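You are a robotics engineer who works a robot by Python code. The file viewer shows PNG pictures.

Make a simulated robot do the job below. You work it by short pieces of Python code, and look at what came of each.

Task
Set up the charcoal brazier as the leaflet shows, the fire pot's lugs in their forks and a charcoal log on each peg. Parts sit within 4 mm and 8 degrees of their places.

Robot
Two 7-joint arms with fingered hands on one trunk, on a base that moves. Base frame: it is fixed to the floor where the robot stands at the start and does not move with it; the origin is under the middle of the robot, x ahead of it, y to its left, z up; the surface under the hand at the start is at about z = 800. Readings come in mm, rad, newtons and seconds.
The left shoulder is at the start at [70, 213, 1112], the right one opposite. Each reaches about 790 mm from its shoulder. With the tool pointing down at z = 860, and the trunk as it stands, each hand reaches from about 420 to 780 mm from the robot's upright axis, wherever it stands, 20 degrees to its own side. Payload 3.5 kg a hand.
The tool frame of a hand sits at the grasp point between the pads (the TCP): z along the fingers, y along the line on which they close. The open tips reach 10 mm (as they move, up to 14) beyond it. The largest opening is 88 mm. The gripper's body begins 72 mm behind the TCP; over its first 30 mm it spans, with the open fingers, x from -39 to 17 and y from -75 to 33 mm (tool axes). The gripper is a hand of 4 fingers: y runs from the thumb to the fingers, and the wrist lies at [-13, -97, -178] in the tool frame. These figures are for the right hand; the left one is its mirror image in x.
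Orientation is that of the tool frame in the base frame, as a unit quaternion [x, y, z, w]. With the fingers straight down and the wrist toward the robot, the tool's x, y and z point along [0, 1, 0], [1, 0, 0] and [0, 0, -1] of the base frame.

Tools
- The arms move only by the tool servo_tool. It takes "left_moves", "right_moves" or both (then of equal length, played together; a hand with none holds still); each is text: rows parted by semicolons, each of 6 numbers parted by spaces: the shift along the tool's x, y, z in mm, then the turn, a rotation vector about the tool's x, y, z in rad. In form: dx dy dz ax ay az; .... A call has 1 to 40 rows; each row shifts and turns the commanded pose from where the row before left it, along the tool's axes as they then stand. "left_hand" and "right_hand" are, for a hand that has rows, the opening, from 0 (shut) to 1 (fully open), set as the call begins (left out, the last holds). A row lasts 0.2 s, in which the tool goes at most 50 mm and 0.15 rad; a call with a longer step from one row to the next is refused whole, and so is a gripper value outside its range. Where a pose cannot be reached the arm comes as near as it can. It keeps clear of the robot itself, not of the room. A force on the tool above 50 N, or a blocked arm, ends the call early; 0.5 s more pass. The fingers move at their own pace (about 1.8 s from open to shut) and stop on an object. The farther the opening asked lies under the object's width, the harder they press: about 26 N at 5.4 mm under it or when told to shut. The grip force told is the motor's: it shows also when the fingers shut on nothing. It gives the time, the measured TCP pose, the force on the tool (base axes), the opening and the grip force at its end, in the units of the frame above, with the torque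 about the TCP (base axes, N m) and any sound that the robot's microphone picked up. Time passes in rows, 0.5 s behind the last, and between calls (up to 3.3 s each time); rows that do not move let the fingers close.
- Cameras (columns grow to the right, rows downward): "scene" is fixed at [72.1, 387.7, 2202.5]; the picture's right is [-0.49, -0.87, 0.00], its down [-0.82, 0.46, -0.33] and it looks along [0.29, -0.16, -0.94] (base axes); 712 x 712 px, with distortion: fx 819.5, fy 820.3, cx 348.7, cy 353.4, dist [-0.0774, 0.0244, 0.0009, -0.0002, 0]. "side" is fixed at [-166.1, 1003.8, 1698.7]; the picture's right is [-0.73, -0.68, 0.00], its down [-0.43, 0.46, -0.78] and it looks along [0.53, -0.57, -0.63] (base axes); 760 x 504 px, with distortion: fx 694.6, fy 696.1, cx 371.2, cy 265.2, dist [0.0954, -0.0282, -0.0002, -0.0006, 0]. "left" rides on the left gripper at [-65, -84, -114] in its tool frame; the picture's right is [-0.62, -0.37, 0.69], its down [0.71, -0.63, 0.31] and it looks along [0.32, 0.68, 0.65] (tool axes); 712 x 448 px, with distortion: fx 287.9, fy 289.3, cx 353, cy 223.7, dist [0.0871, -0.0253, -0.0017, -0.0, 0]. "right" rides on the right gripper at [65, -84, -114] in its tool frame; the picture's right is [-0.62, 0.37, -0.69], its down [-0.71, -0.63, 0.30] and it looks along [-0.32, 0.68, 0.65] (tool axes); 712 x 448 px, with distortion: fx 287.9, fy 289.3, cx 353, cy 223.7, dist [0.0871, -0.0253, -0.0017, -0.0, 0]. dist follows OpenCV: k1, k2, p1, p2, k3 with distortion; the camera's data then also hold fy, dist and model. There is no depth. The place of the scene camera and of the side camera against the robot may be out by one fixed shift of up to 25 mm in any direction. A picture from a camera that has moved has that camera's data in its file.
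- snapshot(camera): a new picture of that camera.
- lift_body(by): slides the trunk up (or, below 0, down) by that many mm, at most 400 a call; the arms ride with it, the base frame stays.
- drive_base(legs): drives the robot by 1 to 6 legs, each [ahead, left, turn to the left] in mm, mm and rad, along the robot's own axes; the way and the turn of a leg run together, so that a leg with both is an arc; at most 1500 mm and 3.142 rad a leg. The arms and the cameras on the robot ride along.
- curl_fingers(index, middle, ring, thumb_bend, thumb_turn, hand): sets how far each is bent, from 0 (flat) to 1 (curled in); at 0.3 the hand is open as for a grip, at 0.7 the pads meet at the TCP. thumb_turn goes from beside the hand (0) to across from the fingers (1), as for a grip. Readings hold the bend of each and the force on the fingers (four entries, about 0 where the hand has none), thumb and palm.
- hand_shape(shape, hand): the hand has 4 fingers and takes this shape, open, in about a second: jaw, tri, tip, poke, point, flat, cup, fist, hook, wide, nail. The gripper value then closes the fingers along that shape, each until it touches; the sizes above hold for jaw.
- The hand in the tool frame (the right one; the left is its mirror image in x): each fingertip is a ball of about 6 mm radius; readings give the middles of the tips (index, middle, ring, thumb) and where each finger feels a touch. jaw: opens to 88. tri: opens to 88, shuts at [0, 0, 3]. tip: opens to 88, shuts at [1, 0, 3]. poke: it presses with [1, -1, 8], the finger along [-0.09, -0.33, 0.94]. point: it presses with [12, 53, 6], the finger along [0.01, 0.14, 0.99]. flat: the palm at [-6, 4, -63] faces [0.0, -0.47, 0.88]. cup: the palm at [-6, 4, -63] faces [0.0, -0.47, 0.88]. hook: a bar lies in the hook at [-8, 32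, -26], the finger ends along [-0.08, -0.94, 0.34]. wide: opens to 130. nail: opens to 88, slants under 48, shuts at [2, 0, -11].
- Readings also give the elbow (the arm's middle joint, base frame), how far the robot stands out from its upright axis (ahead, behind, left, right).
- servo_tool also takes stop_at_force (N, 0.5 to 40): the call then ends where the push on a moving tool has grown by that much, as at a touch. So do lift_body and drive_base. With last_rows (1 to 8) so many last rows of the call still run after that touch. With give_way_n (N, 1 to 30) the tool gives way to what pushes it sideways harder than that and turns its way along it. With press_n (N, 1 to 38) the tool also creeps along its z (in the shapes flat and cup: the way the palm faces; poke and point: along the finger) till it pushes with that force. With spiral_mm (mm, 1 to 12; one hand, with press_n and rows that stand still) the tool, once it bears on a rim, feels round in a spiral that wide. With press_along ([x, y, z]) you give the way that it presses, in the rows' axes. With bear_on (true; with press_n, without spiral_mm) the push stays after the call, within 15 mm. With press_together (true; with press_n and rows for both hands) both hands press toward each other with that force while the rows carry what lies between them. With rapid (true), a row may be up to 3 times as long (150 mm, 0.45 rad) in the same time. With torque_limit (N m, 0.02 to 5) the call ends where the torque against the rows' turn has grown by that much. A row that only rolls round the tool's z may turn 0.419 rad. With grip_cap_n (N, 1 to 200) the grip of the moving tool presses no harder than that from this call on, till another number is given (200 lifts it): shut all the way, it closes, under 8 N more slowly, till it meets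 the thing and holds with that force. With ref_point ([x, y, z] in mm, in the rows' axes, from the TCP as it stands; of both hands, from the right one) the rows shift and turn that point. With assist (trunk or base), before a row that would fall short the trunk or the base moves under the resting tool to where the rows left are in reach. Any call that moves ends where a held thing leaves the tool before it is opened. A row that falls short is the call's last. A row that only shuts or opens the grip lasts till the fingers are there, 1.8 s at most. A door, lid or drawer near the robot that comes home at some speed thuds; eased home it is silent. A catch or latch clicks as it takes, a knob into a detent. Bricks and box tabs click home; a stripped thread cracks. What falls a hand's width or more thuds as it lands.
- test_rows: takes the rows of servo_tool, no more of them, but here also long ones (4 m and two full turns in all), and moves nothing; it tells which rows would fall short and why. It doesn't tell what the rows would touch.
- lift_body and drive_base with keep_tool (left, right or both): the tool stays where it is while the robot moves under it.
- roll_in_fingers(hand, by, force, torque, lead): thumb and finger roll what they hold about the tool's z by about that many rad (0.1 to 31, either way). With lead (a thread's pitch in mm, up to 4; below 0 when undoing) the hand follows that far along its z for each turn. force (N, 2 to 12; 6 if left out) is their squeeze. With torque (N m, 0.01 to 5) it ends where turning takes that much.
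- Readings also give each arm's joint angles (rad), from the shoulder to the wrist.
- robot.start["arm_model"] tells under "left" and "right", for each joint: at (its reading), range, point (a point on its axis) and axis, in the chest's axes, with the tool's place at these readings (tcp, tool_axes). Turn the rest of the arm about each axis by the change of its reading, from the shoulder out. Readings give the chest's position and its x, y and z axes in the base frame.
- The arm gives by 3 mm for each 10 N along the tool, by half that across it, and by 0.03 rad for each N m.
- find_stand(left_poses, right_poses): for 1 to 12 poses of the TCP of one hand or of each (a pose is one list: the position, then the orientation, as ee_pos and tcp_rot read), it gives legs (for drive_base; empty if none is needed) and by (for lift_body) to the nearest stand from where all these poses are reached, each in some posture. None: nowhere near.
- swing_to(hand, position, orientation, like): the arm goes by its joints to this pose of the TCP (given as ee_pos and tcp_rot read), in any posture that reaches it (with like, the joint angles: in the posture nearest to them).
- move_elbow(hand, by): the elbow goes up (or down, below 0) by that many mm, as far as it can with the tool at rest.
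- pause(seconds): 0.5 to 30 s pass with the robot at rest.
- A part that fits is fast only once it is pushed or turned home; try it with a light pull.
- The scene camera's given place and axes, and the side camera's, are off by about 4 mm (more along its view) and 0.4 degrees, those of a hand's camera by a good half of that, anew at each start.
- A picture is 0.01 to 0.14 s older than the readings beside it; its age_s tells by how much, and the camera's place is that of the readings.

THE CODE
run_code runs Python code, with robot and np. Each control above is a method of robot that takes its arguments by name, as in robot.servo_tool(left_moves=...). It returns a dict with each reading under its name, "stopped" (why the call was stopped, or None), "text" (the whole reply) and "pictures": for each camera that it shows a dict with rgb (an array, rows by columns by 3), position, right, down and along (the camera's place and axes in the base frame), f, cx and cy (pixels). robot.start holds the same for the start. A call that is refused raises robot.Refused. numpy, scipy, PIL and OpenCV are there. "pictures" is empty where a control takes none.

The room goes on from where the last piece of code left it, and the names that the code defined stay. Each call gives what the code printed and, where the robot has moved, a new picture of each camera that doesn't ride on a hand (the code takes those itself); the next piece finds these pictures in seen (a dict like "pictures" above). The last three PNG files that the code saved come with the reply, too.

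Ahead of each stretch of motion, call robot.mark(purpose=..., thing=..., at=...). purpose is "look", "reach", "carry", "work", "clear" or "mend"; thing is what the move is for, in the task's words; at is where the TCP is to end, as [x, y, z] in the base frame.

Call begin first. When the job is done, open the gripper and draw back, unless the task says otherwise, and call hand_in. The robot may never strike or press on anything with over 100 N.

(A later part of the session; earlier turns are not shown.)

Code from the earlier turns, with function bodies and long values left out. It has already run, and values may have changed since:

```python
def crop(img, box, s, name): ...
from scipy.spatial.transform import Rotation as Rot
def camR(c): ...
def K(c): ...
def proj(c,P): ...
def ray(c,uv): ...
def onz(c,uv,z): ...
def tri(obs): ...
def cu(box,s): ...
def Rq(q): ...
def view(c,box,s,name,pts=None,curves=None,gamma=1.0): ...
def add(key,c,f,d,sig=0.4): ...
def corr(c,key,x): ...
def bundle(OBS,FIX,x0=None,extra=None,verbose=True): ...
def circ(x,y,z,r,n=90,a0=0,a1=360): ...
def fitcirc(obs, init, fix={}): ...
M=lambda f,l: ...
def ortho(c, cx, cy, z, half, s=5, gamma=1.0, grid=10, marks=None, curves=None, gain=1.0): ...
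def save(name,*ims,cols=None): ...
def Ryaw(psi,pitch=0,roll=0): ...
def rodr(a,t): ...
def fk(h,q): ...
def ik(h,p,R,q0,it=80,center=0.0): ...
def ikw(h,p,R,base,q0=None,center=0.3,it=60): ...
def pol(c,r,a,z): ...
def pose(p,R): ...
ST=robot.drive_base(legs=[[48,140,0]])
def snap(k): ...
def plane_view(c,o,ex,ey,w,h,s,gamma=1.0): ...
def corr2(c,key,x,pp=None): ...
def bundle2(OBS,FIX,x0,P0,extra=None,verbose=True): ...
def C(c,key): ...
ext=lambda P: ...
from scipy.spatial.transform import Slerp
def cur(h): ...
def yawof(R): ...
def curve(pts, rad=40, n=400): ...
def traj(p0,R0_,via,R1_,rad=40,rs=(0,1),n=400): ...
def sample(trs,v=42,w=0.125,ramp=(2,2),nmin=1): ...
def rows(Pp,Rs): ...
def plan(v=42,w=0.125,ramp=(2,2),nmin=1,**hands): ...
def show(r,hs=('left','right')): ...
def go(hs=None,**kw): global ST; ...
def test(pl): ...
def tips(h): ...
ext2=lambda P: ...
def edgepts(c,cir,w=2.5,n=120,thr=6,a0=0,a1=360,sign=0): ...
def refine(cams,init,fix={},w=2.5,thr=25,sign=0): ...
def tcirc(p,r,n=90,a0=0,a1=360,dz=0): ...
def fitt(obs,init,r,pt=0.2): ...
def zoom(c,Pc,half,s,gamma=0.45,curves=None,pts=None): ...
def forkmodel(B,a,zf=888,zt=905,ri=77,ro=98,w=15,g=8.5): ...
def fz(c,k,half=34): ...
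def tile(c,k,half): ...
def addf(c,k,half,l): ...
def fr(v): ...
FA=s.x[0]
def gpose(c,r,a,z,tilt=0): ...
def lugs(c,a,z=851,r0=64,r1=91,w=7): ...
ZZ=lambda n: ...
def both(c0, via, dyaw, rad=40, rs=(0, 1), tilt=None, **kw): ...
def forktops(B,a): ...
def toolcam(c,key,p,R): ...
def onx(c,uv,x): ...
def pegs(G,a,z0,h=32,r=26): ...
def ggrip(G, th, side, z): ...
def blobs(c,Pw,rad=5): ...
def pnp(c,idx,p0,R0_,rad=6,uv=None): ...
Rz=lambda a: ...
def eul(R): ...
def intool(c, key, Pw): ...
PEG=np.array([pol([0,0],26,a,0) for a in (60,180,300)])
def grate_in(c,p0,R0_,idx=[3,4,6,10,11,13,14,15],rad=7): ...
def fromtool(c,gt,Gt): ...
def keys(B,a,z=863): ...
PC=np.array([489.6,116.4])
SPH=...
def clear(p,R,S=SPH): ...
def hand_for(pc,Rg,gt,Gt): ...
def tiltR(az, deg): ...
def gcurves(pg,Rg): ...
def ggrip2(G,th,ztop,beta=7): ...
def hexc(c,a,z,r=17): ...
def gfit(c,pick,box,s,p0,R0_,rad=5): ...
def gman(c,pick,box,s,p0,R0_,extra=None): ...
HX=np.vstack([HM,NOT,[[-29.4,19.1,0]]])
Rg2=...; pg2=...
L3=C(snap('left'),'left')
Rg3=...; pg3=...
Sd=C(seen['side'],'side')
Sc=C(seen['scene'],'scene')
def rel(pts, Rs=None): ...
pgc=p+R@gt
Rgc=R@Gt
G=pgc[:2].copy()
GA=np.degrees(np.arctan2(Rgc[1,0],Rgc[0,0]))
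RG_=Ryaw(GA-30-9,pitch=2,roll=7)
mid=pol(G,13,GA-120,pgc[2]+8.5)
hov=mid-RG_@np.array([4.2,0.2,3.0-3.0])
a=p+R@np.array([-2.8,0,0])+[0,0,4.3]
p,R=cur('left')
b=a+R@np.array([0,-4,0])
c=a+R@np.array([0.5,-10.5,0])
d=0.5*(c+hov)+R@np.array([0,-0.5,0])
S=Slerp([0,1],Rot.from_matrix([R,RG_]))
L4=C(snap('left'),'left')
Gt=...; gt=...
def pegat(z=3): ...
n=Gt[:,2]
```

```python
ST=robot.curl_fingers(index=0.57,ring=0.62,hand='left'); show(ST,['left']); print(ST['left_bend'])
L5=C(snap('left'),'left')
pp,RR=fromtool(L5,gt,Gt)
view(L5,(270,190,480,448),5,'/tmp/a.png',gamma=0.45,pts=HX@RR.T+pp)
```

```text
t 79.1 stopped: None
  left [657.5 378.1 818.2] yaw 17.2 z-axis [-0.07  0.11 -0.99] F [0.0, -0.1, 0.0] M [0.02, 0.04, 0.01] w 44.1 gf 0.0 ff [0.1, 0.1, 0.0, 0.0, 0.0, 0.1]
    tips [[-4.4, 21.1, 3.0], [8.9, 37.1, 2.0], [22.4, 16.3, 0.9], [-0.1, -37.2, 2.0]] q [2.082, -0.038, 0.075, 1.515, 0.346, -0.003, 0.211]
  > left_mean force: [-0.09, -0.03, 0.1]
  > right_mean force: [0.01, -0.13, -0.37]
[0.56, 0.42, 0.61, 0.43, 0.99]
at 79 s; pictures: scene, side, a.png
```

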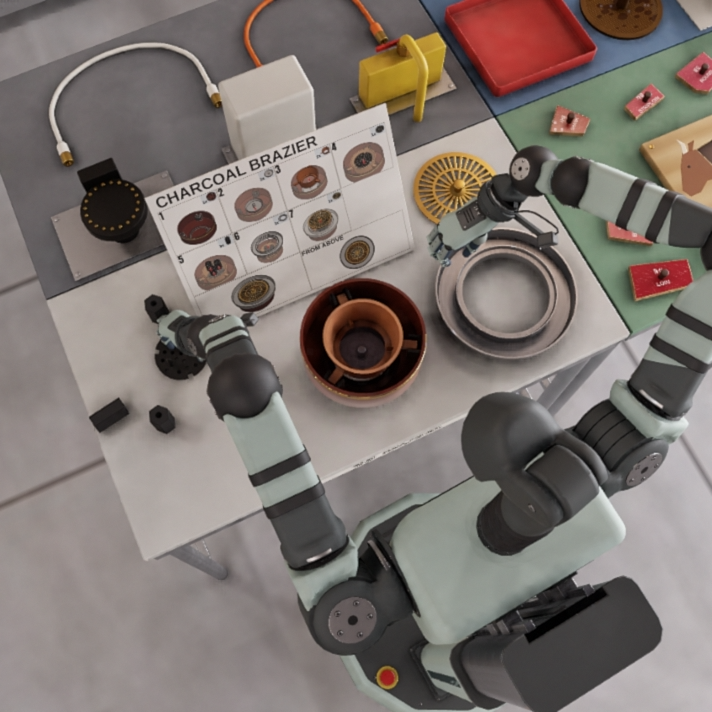

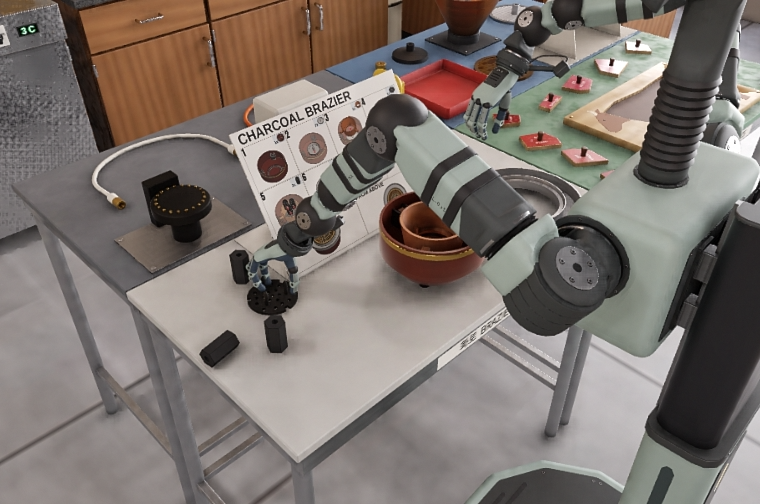

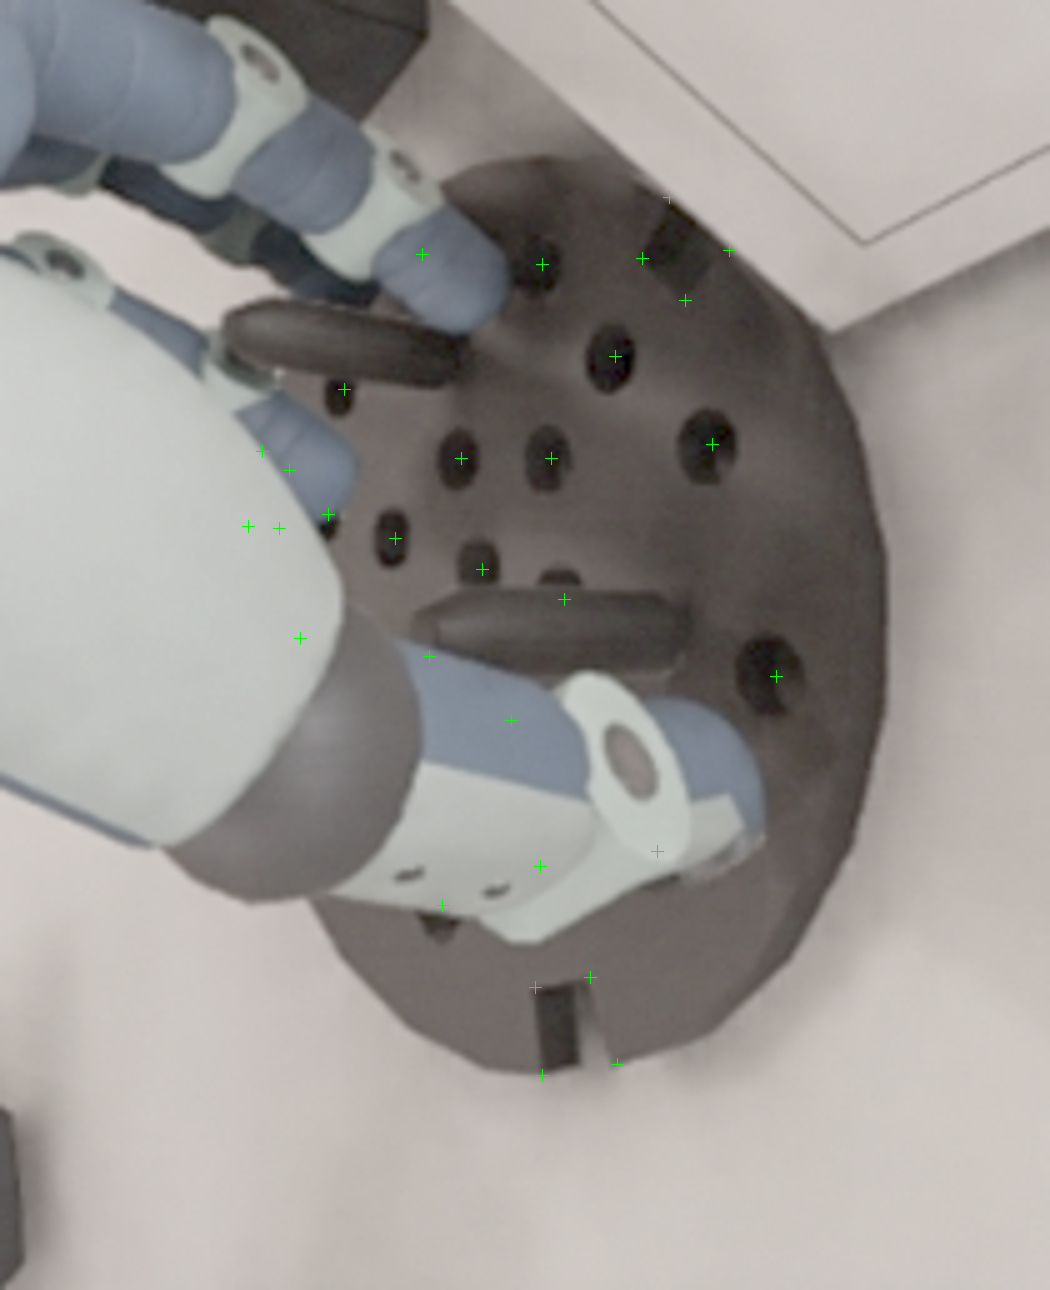

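```python
p,R=cur('left')
d=R.T@np.array([0,0,-0.8])
go(left_moves='; '.join(['%.2f %.2f %.2f 0 0 0'%tuple(d)]*4),stop_at_force=1.5)
L5=C(snap('left'),'left')
pp,RR=fromtool(L5,gt,Gt)
view(L5,(270,190,480,448),5,'/tmp/a.png',gamma=0.45,pts=HX@RR.T+pp)
```

```text
t 80.3 stopped: stopped in row 3 (left hand): the force on the tool changed by as much as was asked; the commanded pose now lies on the row's line, as far along as the tool got
  left [658.9 378.1 818.9] yaw 17.2 z-axis [-0.07  0.11 -0.99] F [-0.6, 0.4, -0.7] M [0.0, 0.01, 0.0] w 43.7 gf 0.1 ff [0.1, 0.0, 0.0, 0.0, 0.1, 0.0]
    tips [[-4.4, 21.1, 3.0], [8.9, 37.1, 2.0], [23.4, 15.8, 0.7], [-0.1, -37.2, 2.0]] q [2.08, -0.038, 0.075, 1.513, 0.346, -0.003, 0.211]
  > left joints allow a turn about the tool's z of: [1.92, -1.396]
  > stopped in row 3 (left hand): the force on the tool changed by as much as was asked; the commanded pose now lies on the row's line, as far along as the tool got
at 80 s; pictures: scene, side, a.png
```

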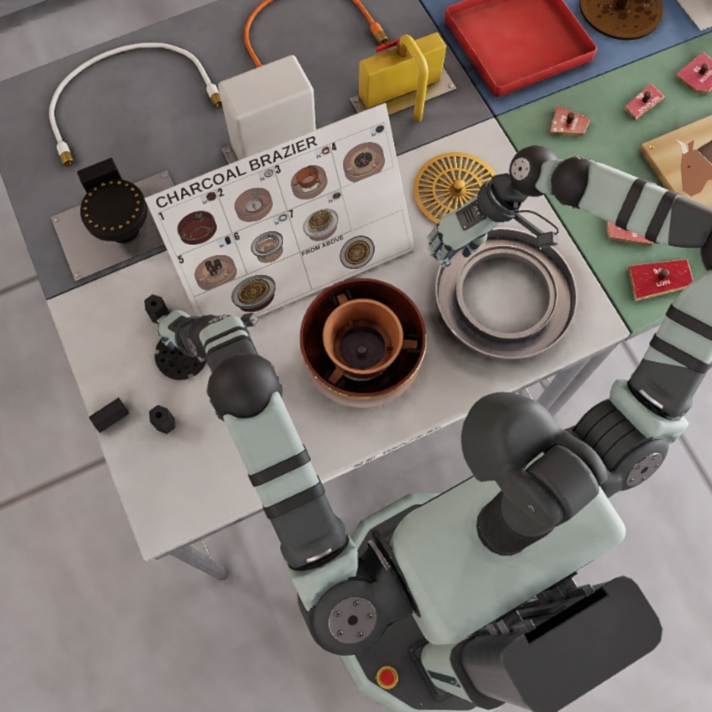

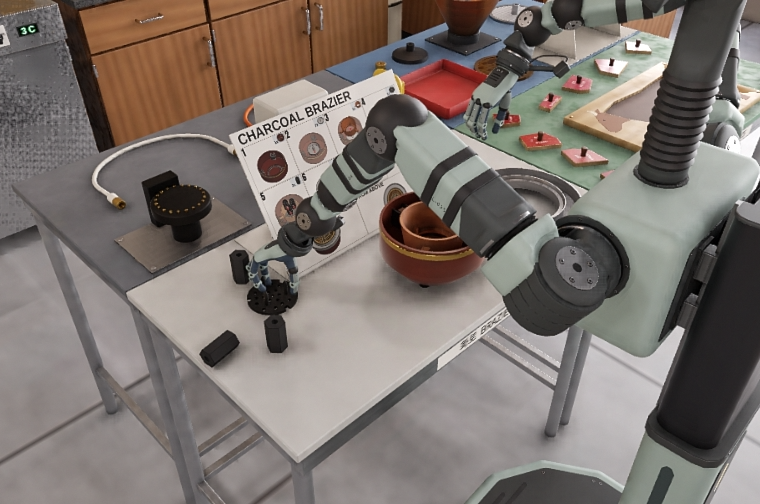

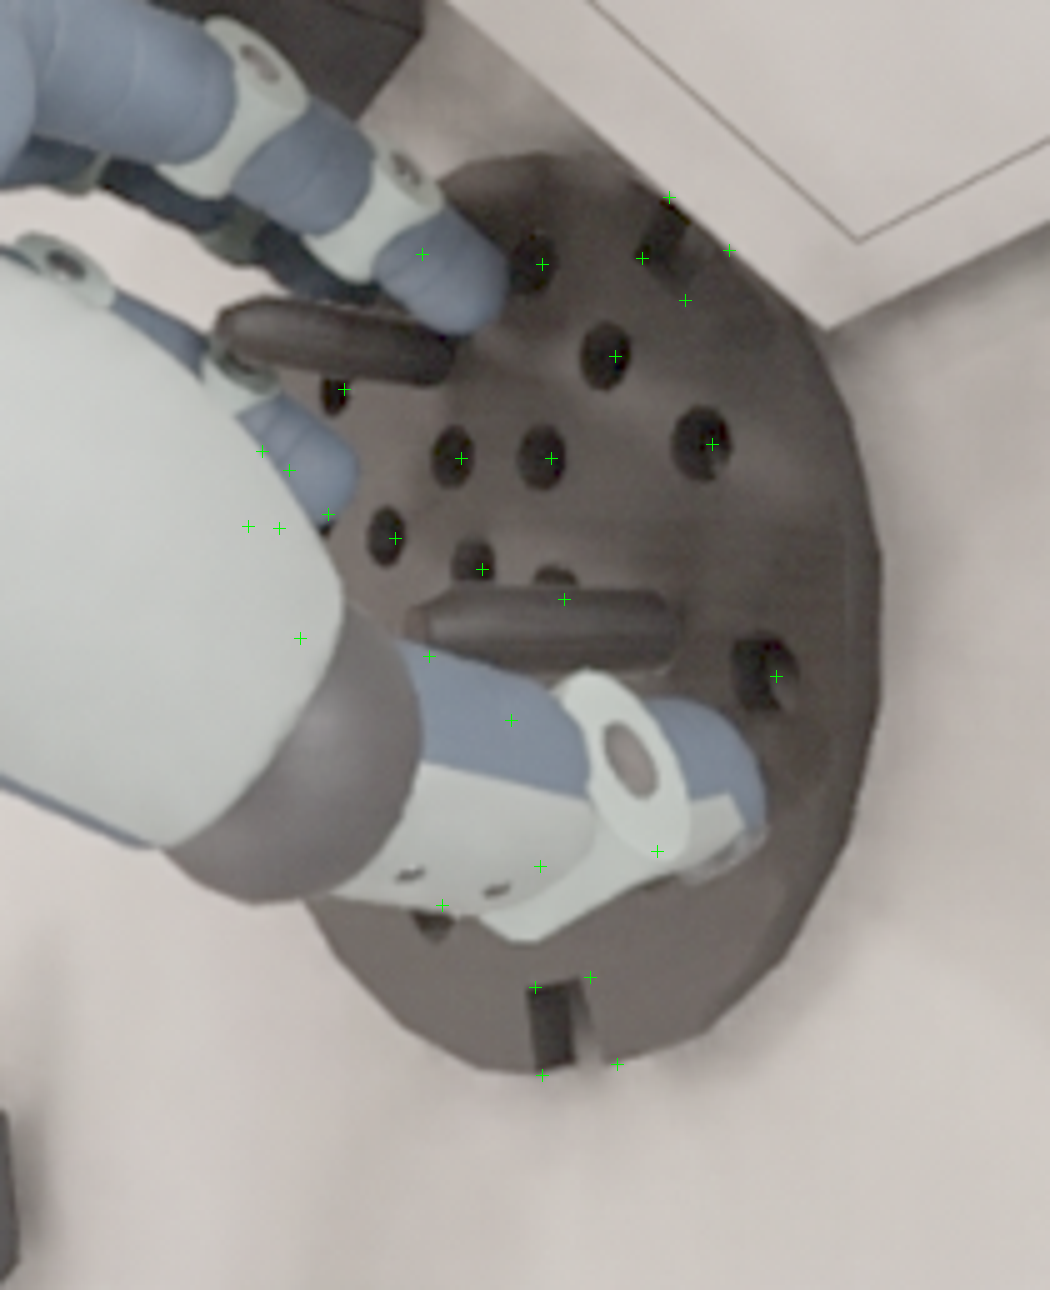

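```python
p,R=cur('left')
d=R.T@np.array([0,0,-0.9])
go(left_moves='%.2f %.2f %.2f 0 0 0'%tuple(d))
ST=robot.curl_fingers(middle=0.53,thumb_bend=0.515,hand='left'); show(ST,['left']); print(ST['left_bend'])
L6=C(snap('left'),'left')
pp,RR=fromtool(L6,gt,Gt)
view(L6,(270,190,480,448),5,'/tmp/a.png',gamma=0.45,pts=HX@RR.T+pp)
```

```text
t 80.7 stopped: None
  left [659.  380.2 817.1] yaw 17.2 z-axis [-0.07  0.11 -0.99] F [0.0, -1.1, 2.6] M [-0.03, -0.07, 0.0] w 43.2 gf 1.0 ff [1.9, 0.0, 0.0, 0.0, 0.1, 0.0]
    tips [[-4.4, 21.1, 3.0], [8.9, 37.1, 2.0], [23.4, 15.8, 0.7], [-0.1, -37.2, 2.0]] q [2.079, -0.037, 0.073, 1.513, 0.344, 0.002, 0.211]
  > left_touch: [[-8.3, 22.2, 10.2], -, -, -]
  > left joints allow a turn about the tool's z of: [1.745, -1.396]
t 82.0 stopped: None
  left [658.5 380.3 817.2] yaw 17.2 z-axis [-0.07  0.11 -0.99] F [-1.0, -1.1, 3.3] M [0.02, -0.07, -0.03] w 39.5 gf 9.5 ff [0.5, 9.3, 0.0, 0.1, 10.1, 0.1]
    tips [[-5.6, 26.5, 2.9], [9.2, 29.7, 4.1], [23.4, 15.8, 0.7], [-2.0, -28.2, 3.7]] q [2.079, -0.037, 0.073, 1.515, 0.342, 0.002, 0.209]
  > left_mean force: [0.04, -0.16, 3.14]
  > left_touch: [[-8.2, 26.8, 9.2], [8.5, 26.7, 4.2], -, [-0.1, -25.4, 3.1]]
  > right_mean force: [0.02, 0.04, 0.32]
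[0.52, 0.47, 0.62, 0.51, 0.99]
at 82 s; pictures: scene, side, a.png
```

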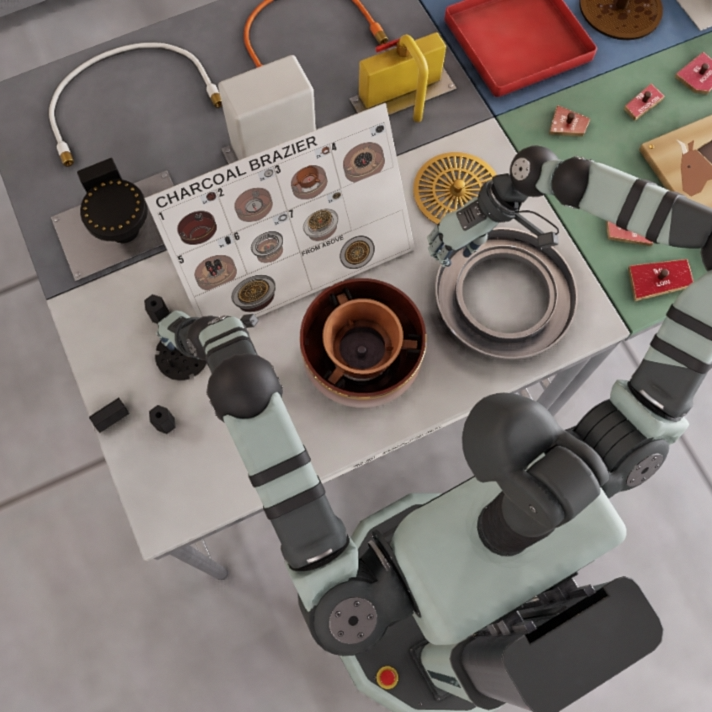

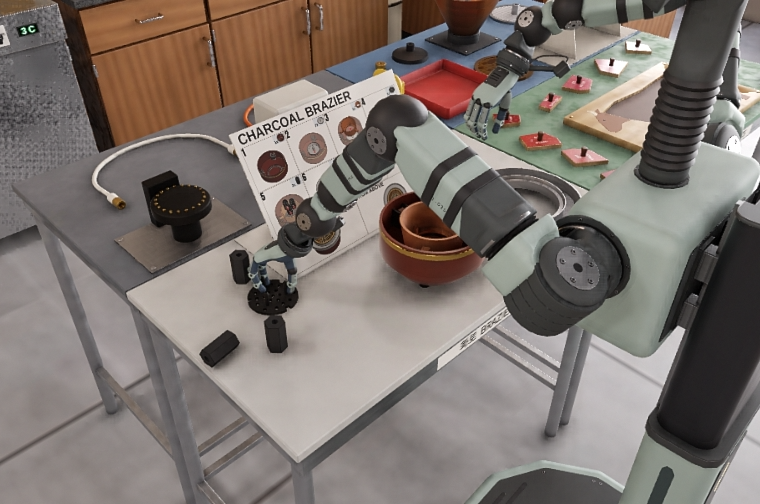

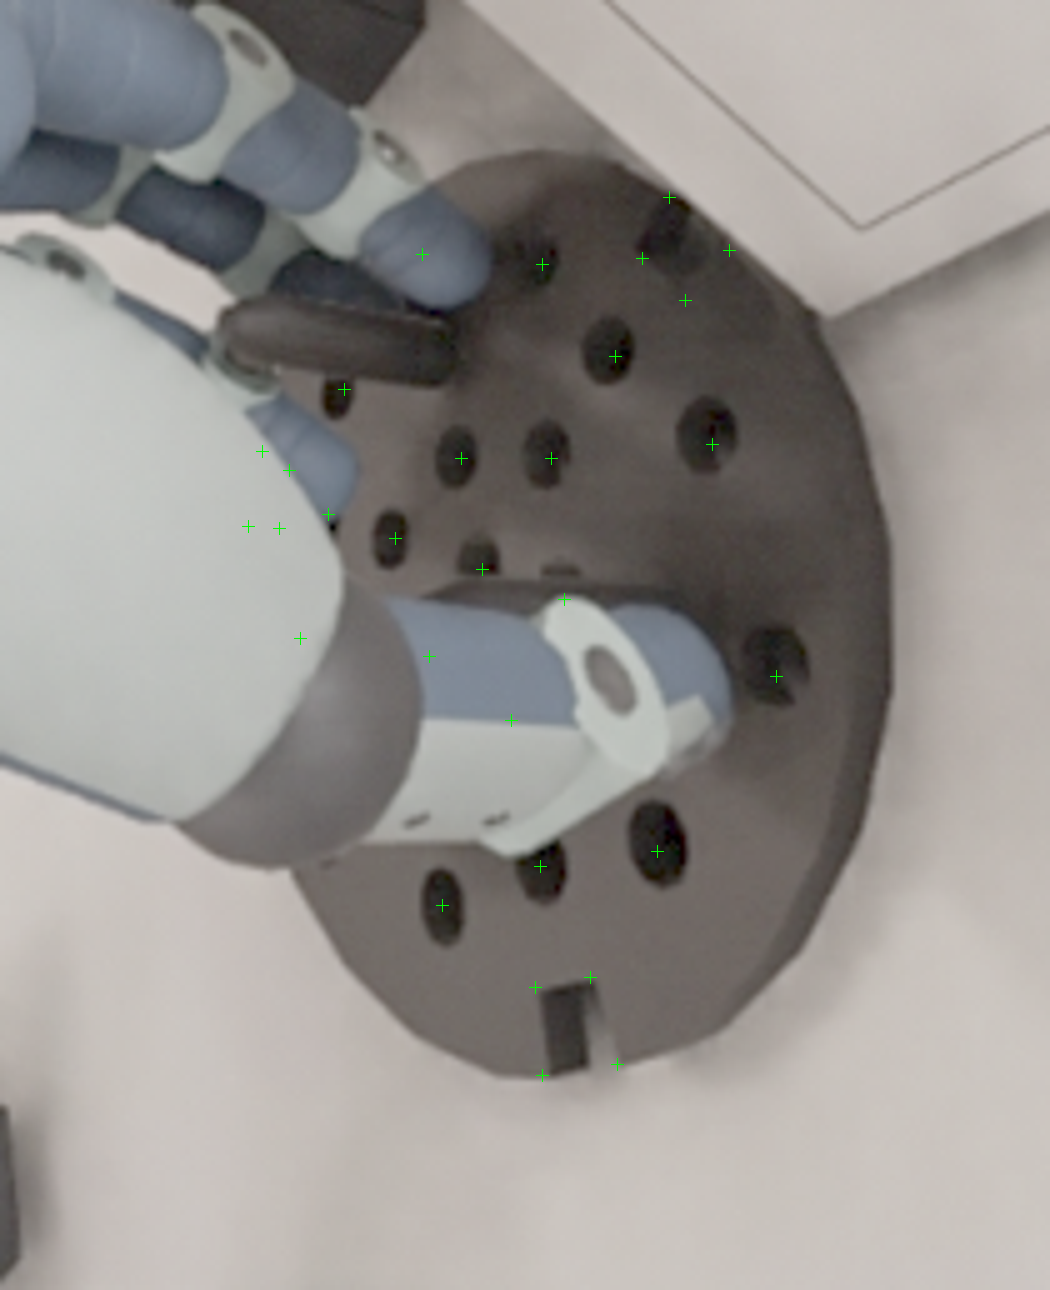

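```python
p,R=cur('left')
robot.mark(purpose='carry',thing='grate',at=[float(PC[0]),float(PC[1]),878.])
d=R.T@np.array([0,0,1.0])
go(left_moves='; '.join('%.2f %.2f %.2f 0 0 0'%tuple(d*k) for k in (1.5,2.5,3,2))+'; '+ZZ(2))
print(ST['left_bend'])
L7=C(snap('left'),'left')
pp,RR=fromtool(L7,gt,Gt)
view(L7,(270,190,480,448),5,'/tmp/a.png',gamma=0.45,pts=HX@RR.T+pp)
```

```text
t 83.6 stopped: None
  left [658.3 380.7 826.7] yaw 17.2 z-axis [-0.07  0.11 -0.99] F [-0.1, 0.0, -3.8] M [-0.07, -0.04, -0.01] w 36.0 gf 10.3 ff [0.9, 9.4, 0.1, 0.0, 9.4, 0.0]
    tips [[-5.3, 20.8, 2.7], [9.5, 31.2, 5.1], [23.4, 15.8, 0.7], [0.7, -29.5, 2.3]] q [2.103, -0.035, 0.075, 1.525, 0.344, -0.014, 0.208]
  > left_mean force: [0.23, -0.12, -2.73]
  > left_touch: [[-8.2, 21.4, 9.3], [8.9, 27.3, 4.6], -, [1.8, -24.8, 3.0]]
  > right_mean force: [-0.18, 0.07, 0.44]
  > left joints allow a turn about the tool's z of: [1.92, -1.396]
[0.56, 0.47, 0.62, 0.52, 1.0]
at 84 s; pictures: scene, side, a.png
```

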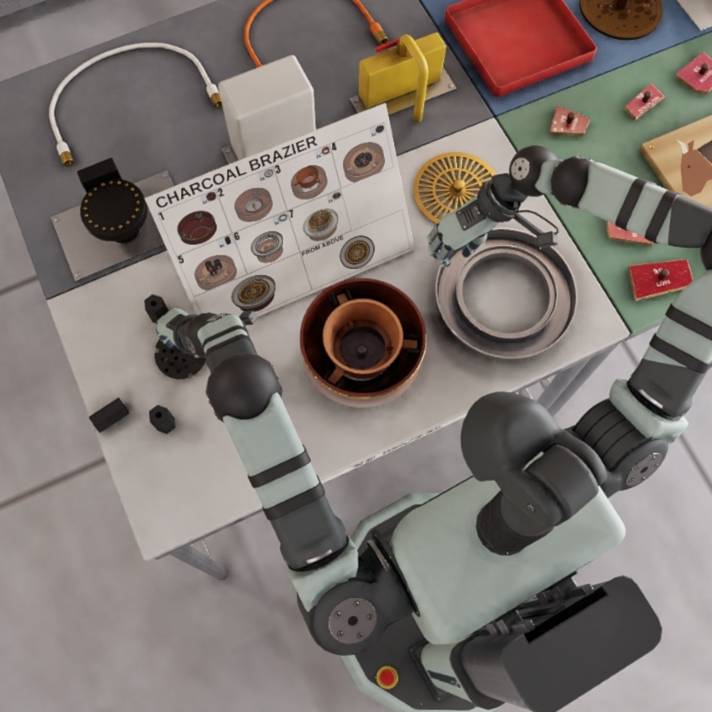

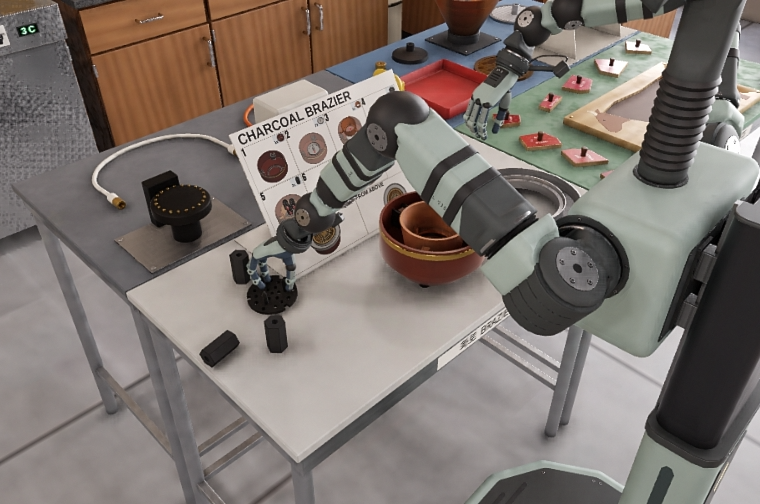

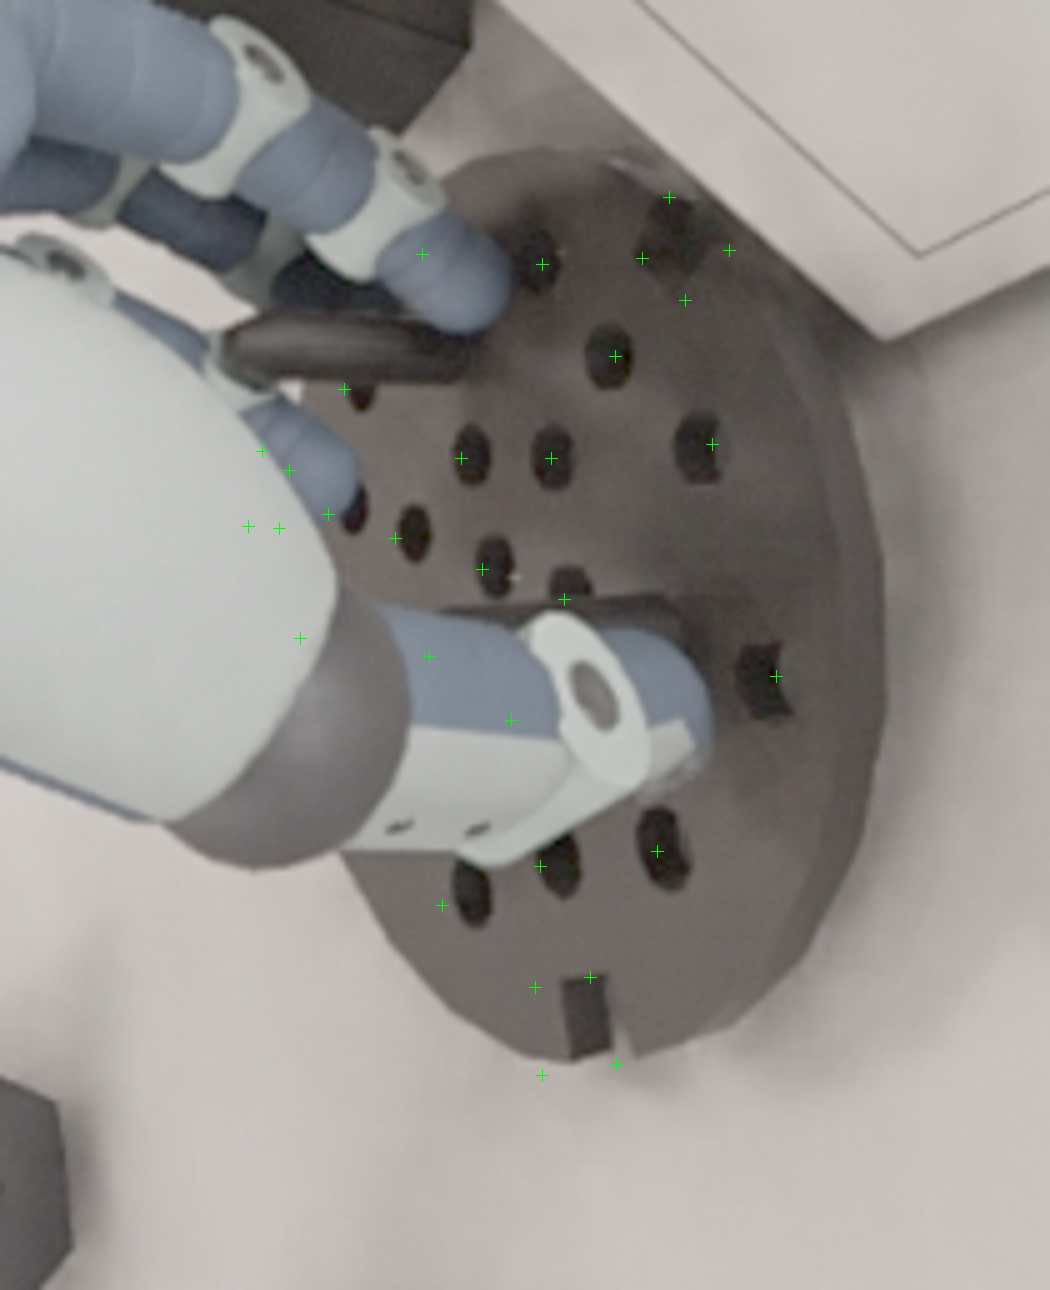

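```python
gt0,Gt0=gt.copy(),Gt.copy()
pg7,Rg7,gt,Gt=gman(L7,{13:(537,262),14:(608,356),10:(552,457),6:(472,455),4:(414,533),7:(495,566),8:(472,893),29:(664,848),22:(561,978),21:(568,1060),24:(636,1057)},(270,190),5,pp,RR)
print(pegat()); print('lowest point',(circ(0,0,-6,47.5)@Rg7.T+pg7)[:,2].min(), 'normal',Rg7[:,2])
n=Gt[:,2]
print('tips above plate',[(round(float((np.array(t)-gt)@n-6),1)) for t in ST['left_fingertips']],ST['left_bend'])
Sd=C(seen['side'],'side')
view(L7,(270,190,480,448),4,'/tmp/a.png',gamma=0.45,pts=HX@Rg7.T+pg7,curves=gcurves(pg7,Rg7)+[np.array([q,q+[0,0,32]])@Rg7.T+pg7 for q in PEG])
save('/tmp/b.png',zoom(Sd,[650,390,820],40,12,0.5))
```

```text
grate [651.4 394.9 814.8] [55.26 -1.52 -6.4 ] rms 0.18 | in tool [14.8 -1.8 13.6] normal [ 0.24 -0.03 -0.97]
pegs in tool [[39.8, -5.3, 19.8], [-0.8, -22.3, 10.4], [5.5, 22.3, 10.7]]
[[ 43.9  -5.8   3. ]
 [  1.  -22.5   3. ]
 [  7.3  22.1   3. ]]
lowest point 803.3733811870195 normal [-0.03  0.11  0.99]
tips above plate [-0.8, 0.1, 8.1, 2.4] [0.56, 0.47, 0.62, 0.52, 1.0]
at 84 s; pictures: a.png, z.png, b.png
```

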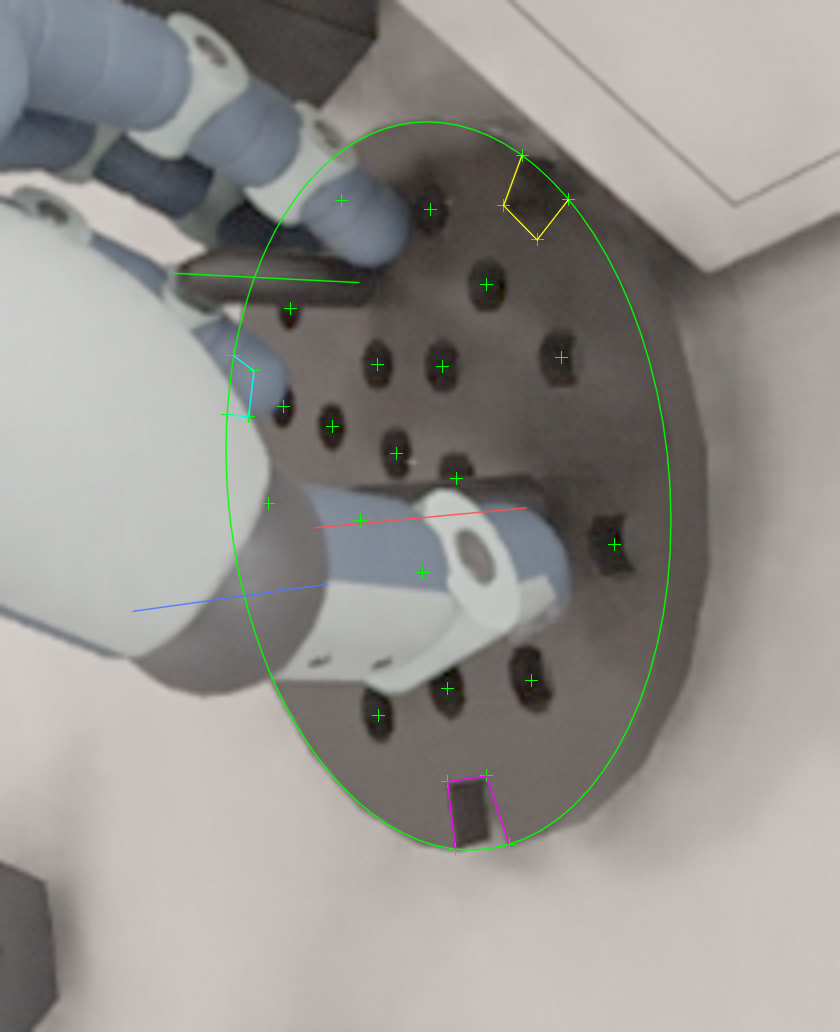

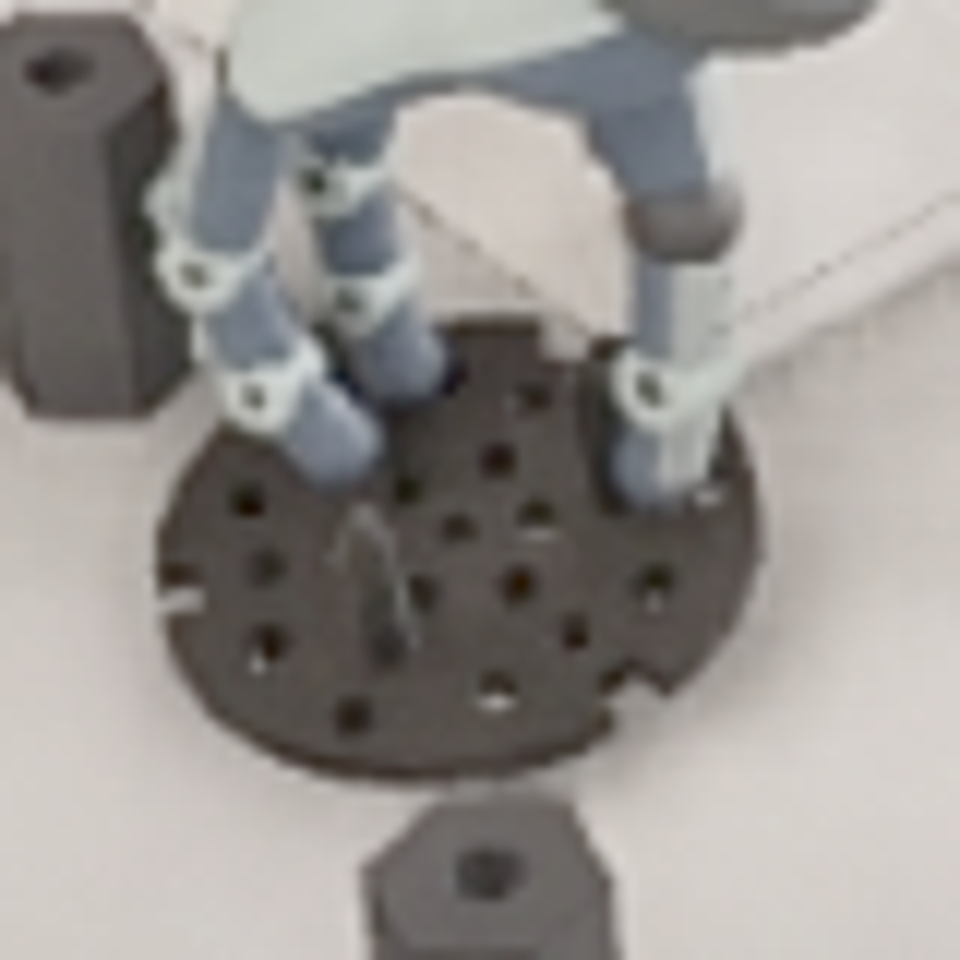

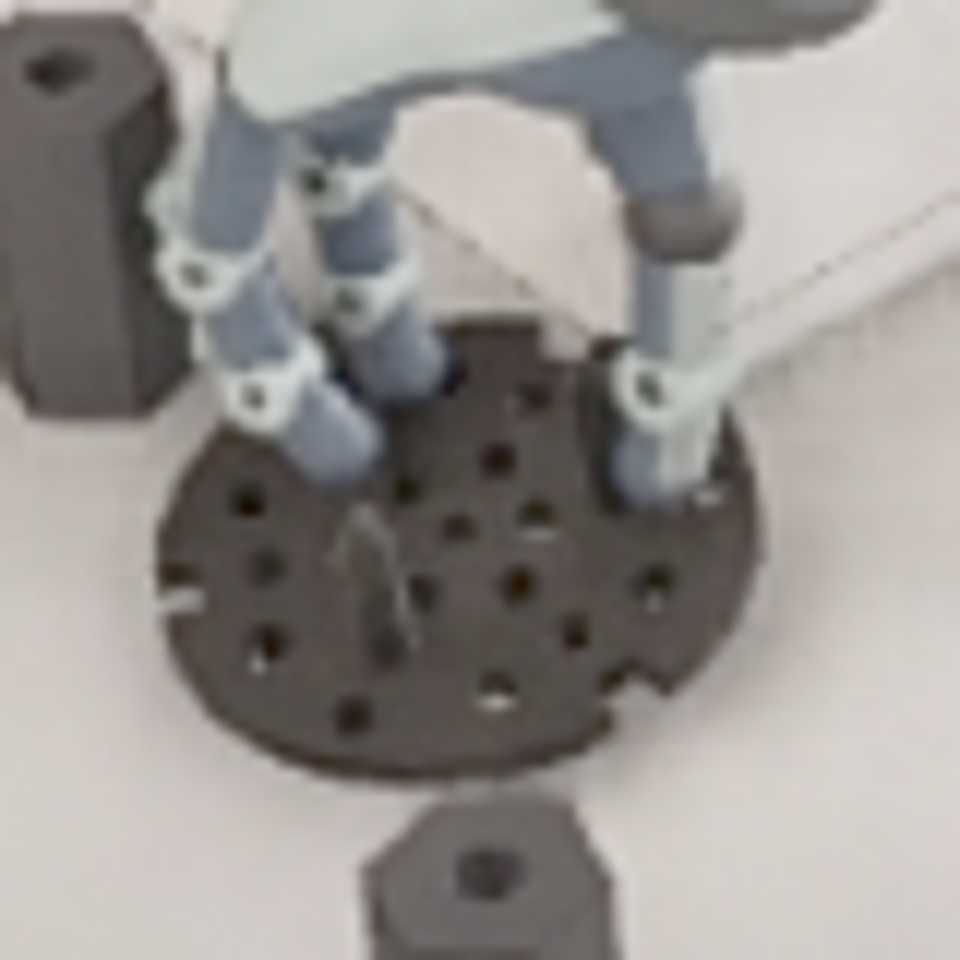

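```python
p,R=cur('left')
pl=plan(v=6,ramp=(2,2),left=dict(via=[p+[-2,0,8],p+[-22,-2,12]],R1_=R,rad=6))
go(left_moves=pl['left_moves']+'; '+ZZ(2))
print(ST['left_bend'])
L8=C(snap('left'),'left')
pp,RR=fromtool(L8,gt,Gt)
view(L8,(270,190,480,448),5,'/tmp/a.png',gamma=0.45,pts=HX@RR.T+pp)
```

```text
t 85.7 stopped: None
  left [635.2 378.2 838.1] yaw 17.2 z-axis [-0.07  0.11 -0.99] F [1.0, 0.1, -3.2] M [-0.03, -0.03, 0.0] w 35.4 gf 9.9 ff [1.2, 9.4, 0.0, 0.0, 9.3, 0.1]
    tips [[-4.2, 20.3, 2.8], [9.5, 31.2, 5.1], [23.4, 15.8, 0.7], [0.7, -29.5, 2.3]] q [2.182, -0.033, 0.087, 1.655, 0.353, 0.033, 0.229]
  > left_mean force: [-0.04, -0.37, -3.23]
  > left_touch: [[-8.4, 21.6, 10.1], [9.0, 28.0, 5.2], -, [2.5, -25.1, 2.5]]
  > right_mean force: [-0.07, -0.45, 0.19]
  > left joints allow a turn about the tool's z of: [2.094, -1.745]
[0.56, 0.47, 0.62, 0.52, 1.0]
at 86 s; pictures: scene, side, a.png
```

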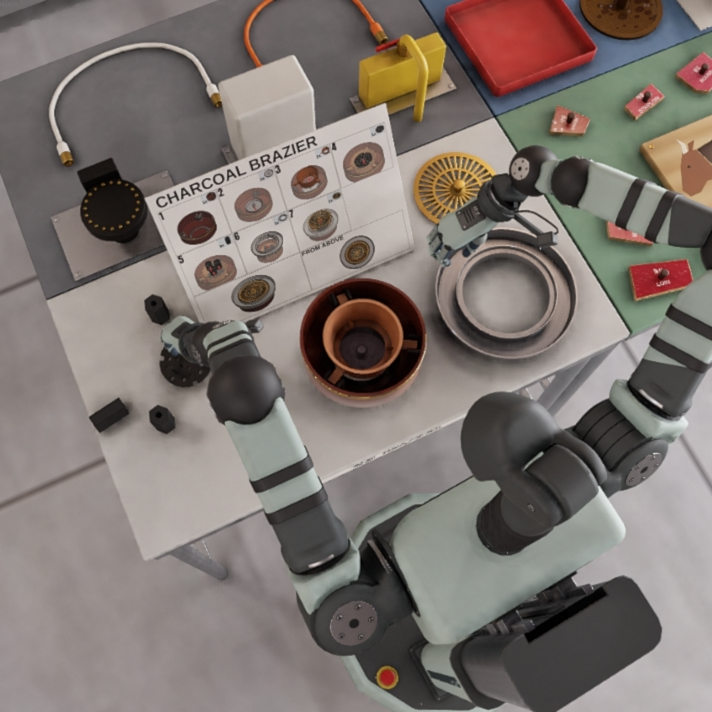

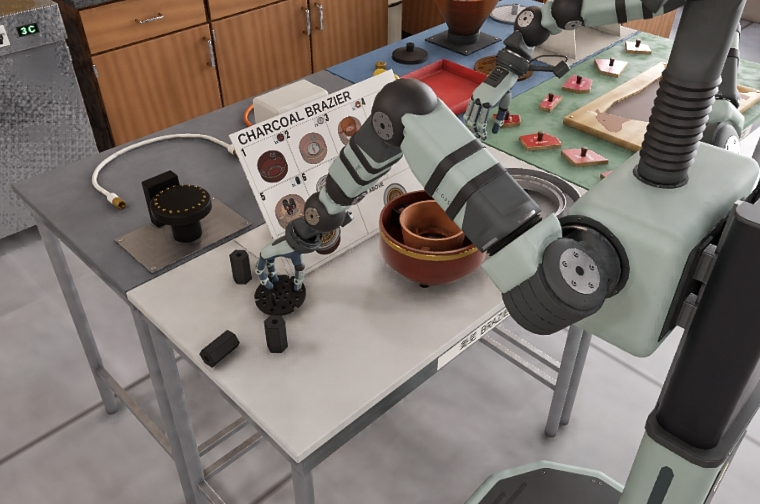

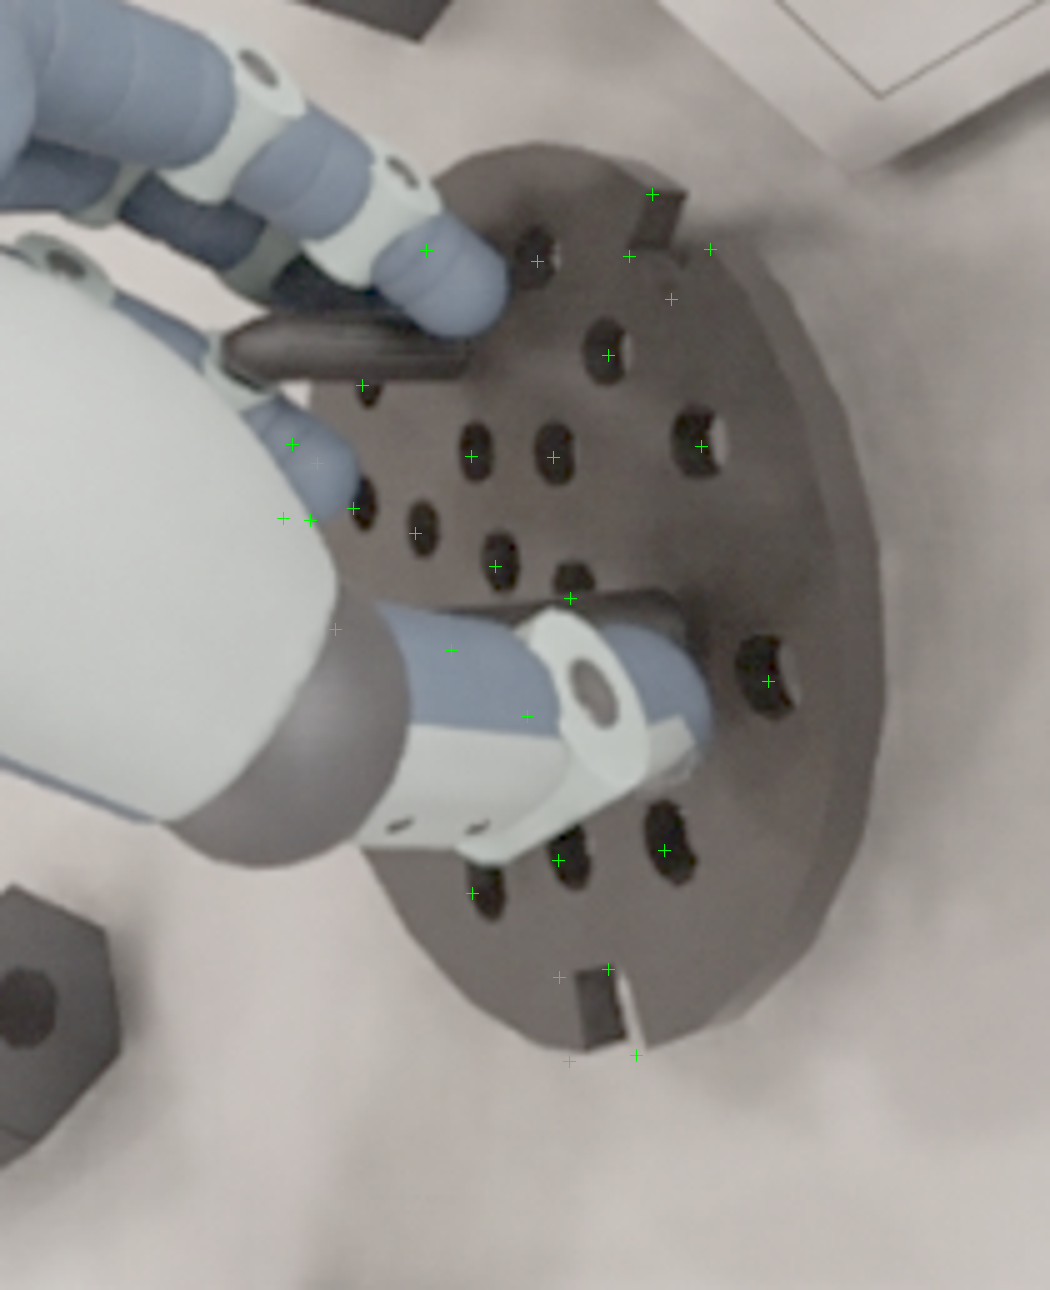

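```python
pg8,Rg8,gt,Gt=gman(L8,{13:(537,258),14:(607,351),10:(555,453),6:(476,451),4:(423,528),7:(501,561),22:(574,971),21:(581,1052),24:(647,1048),16:(768,676),15:(700,441)},(270,190),5,pp,RR)
print(pegat()); print('lowest point',(circ(0,0,-6,47.5)@Rg8.T+pg8)[:,2].min(), 'normal',Rg8[:,2])
S2=np.array([[0.7,-29.5,2.3,7],[0,-33,-14,8],[0,-37,-30,8.5],[0,-39,-43,11],
 [9.5,31.2,5,6],[9.5,35,-11,7],[10,37,-32,8],[10,33,-45,8],
 [-4.5,20.5,2.8,6],[-5,27,-12,7],[-6,33,-32,8],[-7,31,-45,8],
 [23.4,15.8,0.7,6],[25,22,-13,7],[26,28,-31,8],[28,26,-45,8]])
for tilt in (0,4,8):
  for gz in (867,875,885):
    # grate yaw FA; tilt = droop left in the grate (C side low)
    Rg_=Rz(FA)@Rot.from_rotvec(np.radians(tilt)*np.array([-0.866,0.5,0])).as_matrix()
    ph,Rh=hand_for([PC[0],PC[1],gz],Rg_,gt,Gt)
    print(tilt,gz,ph.round(1),'yaw %.1f'%yawof(Rh),Rh[:,2].round(2),clear(ph,Rh,S2))
print((Rz(FA)@Rot.from_rotvec(np.radians(8)*np.array([-0.866,0.5,0])).as_matrix()@PEG.T).T)
```

```text
grate [628.7 391.4 825. ] [55.03 -2.14 -8.55] rms 0.18 | in tool [14.1 -1.6 14.1] normal [ 0.27 -0.03 -0.96]
pegs in tool [[38.9, -5.1, 21.3], [-1.3, -22.2, 10.3], [4.8, 22.4, 10.8]]
[[ 44.1  -5.6   3. ]
 [  0.7 -22.4   3. ]
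 [  7.   22.2   3. ]]
lowest point 811.7457994426536 normal [-0.04  0.15  0.99]
0 867 [479.4 102.1 876.7] yaw -41.8 [ 0.16  0.22 -0.96] [13.4 10.2  7.3  3.8 12.4  9.2  8.1 12.2 15.2  8.9  2.5  3.2 28.8 24.5 20.7 25.1]
0 875 [479.4 102.1 884.7] yaw -41.8 [ 0.16  0.22 -0.96] [15.  11.7  8.8  6.8 13.9 10.8  9.9 15.5 16.7 10.4  4.1  5.9 30.4 26.1 22.4 28.3]
0 885 [479.4 102.1 894.7] yaw -41.8 [ 0.16  0.22 -0.96] [16.9 13.6 11.2 13.9 15.8 12.7 12.6 22.1 18.6 12.3  6.4 13.4 32.3 28.  25.1 34.2]
4 867 [479.8 102.7 877.9] yaw -41.9 [ 0.12  0.16 -0.98] [13.8 11.1  8.8  5.9 12.7 10.1  9.7 14.8 15.8 10.3  5.   6.3 28.6 24.5 21.1 25.9]
4 875 [479.8 102.7 885.9] yaw -41.9 [ 0.12  0.16 -0.98] [15.3 12.7 10.4  9.2 14.2 11.6 11.4 18.2 17.3 11.8  6.6  9.8 30.1 26.  22.7 29.1]
4 885 [479.8 102.7 895.9] yaw -41.9 [ 0.12  0.16 -0.98] [17.3 14.6 12.9 16.2 16.1 13.5 14.6 24.8 19.3 13.7  9.3 17.2 32.1 27.9 25.6 34.9]
8 867 [480.2 103.4 879.1] yaw -41.9 [ 0.09  0.11 -0.99] [14.2 12.  10.2  7.8 13.  10.8 11.2 17.1 16.5 11.7  7.5  9.8 28.3 24.2 21.1 25.9]
8 875 [480.2 103.4 887.1] yaw -41.9 [ 0.09  0.11 -0.99] [15.7 13.5 12.1 11.2 14.5 12.4 12.8 20.6 18.1 13.3  9.3 13.6 29.8 25.7 22.8 29.1]
8 885 [480.2 103.4 897.1] yaw -41.9 [ 0.09  0.11 -0.99] [17.7 15.5 14.5 18.2 16.5 14.3 16.3 27.1 20.  15.2 12.3 20.9 31.8 27.7 25.6 34.9]
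[[ 14.42  21.33  -3.62]
 [-25.86   1.95   1.81]
 [ 11.44 -23.28   1.81]]
at 86 s; pictures: none, as the robot has not moved
```

```python
Rgd=Rz(FA)@Rot.from_rotvec(np.radians(1.5)*np.array([-0.866,0.5,0])).as_matrix()
ps,Rh=hand_for([545,292,838],Rgd,gt,Gt)
ph,_=hand_for([PC[0],PC[1],938],Rgd,gt,Gt)
p,R=cur('left')
pl=plan(v=18,w=0.11,ramp=(3,3),left=dict(via=[[585,352,840],ps],R1_=Rh,rad=40))
test(pl)
print(ikw.__doc__, ps, ph)
go(**pl)
print(ST['left_bend'])
L9=C(snap('left'),'left')
pp,RR=fromtool(L9,gt,Gt)
view(L9,(270,190,480,448),5,'/tmp/a.png',gamma=0.45,pts=HX@RR.T+pp)
```

```text
13 rows: every row is in reach
left fingertips at the last pose, as now bent (base frame): [[549.0, 261.0, 843.0], [565.0, 265.0, 844.0], [561.0, 284.0, 852.0], [515.0, 298.0, 845.0]]
None [534.93 277.96 848.16] [479.53 102.36 948.16]
t 88.7 stopped: None
  left [534.8 276.9 847.6] yaw -42.0 z-axis [ 0.15  0.2  -0.97] F [-0.4, 0.3, -3.2] M [-0.02, 0.02, 0.0] w 35.1 gf 10.3 ff [1.6, 9.5, 0.1, 0.0, 9.3, 0.1]
    tips [[-4.2, 20.3, 2.8], [9.5, 31.2, 5.1], [23.4, 15.8, 0.7], [0.7, -29.5, 2.3]] q [2.37, -0.033, 0.063, 2.131, -0.206, 0.394, -0.777]
  > left_touch: [[-7.9, 22.0, 10.0], [8.6, 27.4, 4.1], -, [2.3, -24.8, 3.0]]
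  > left joints allow a turn about the tool's z of: [2.443, -0.524]
[0.56, 0.47, 0.62, 0.52, 1.0]
at 89 s; pictures: scene, side, a.png
```

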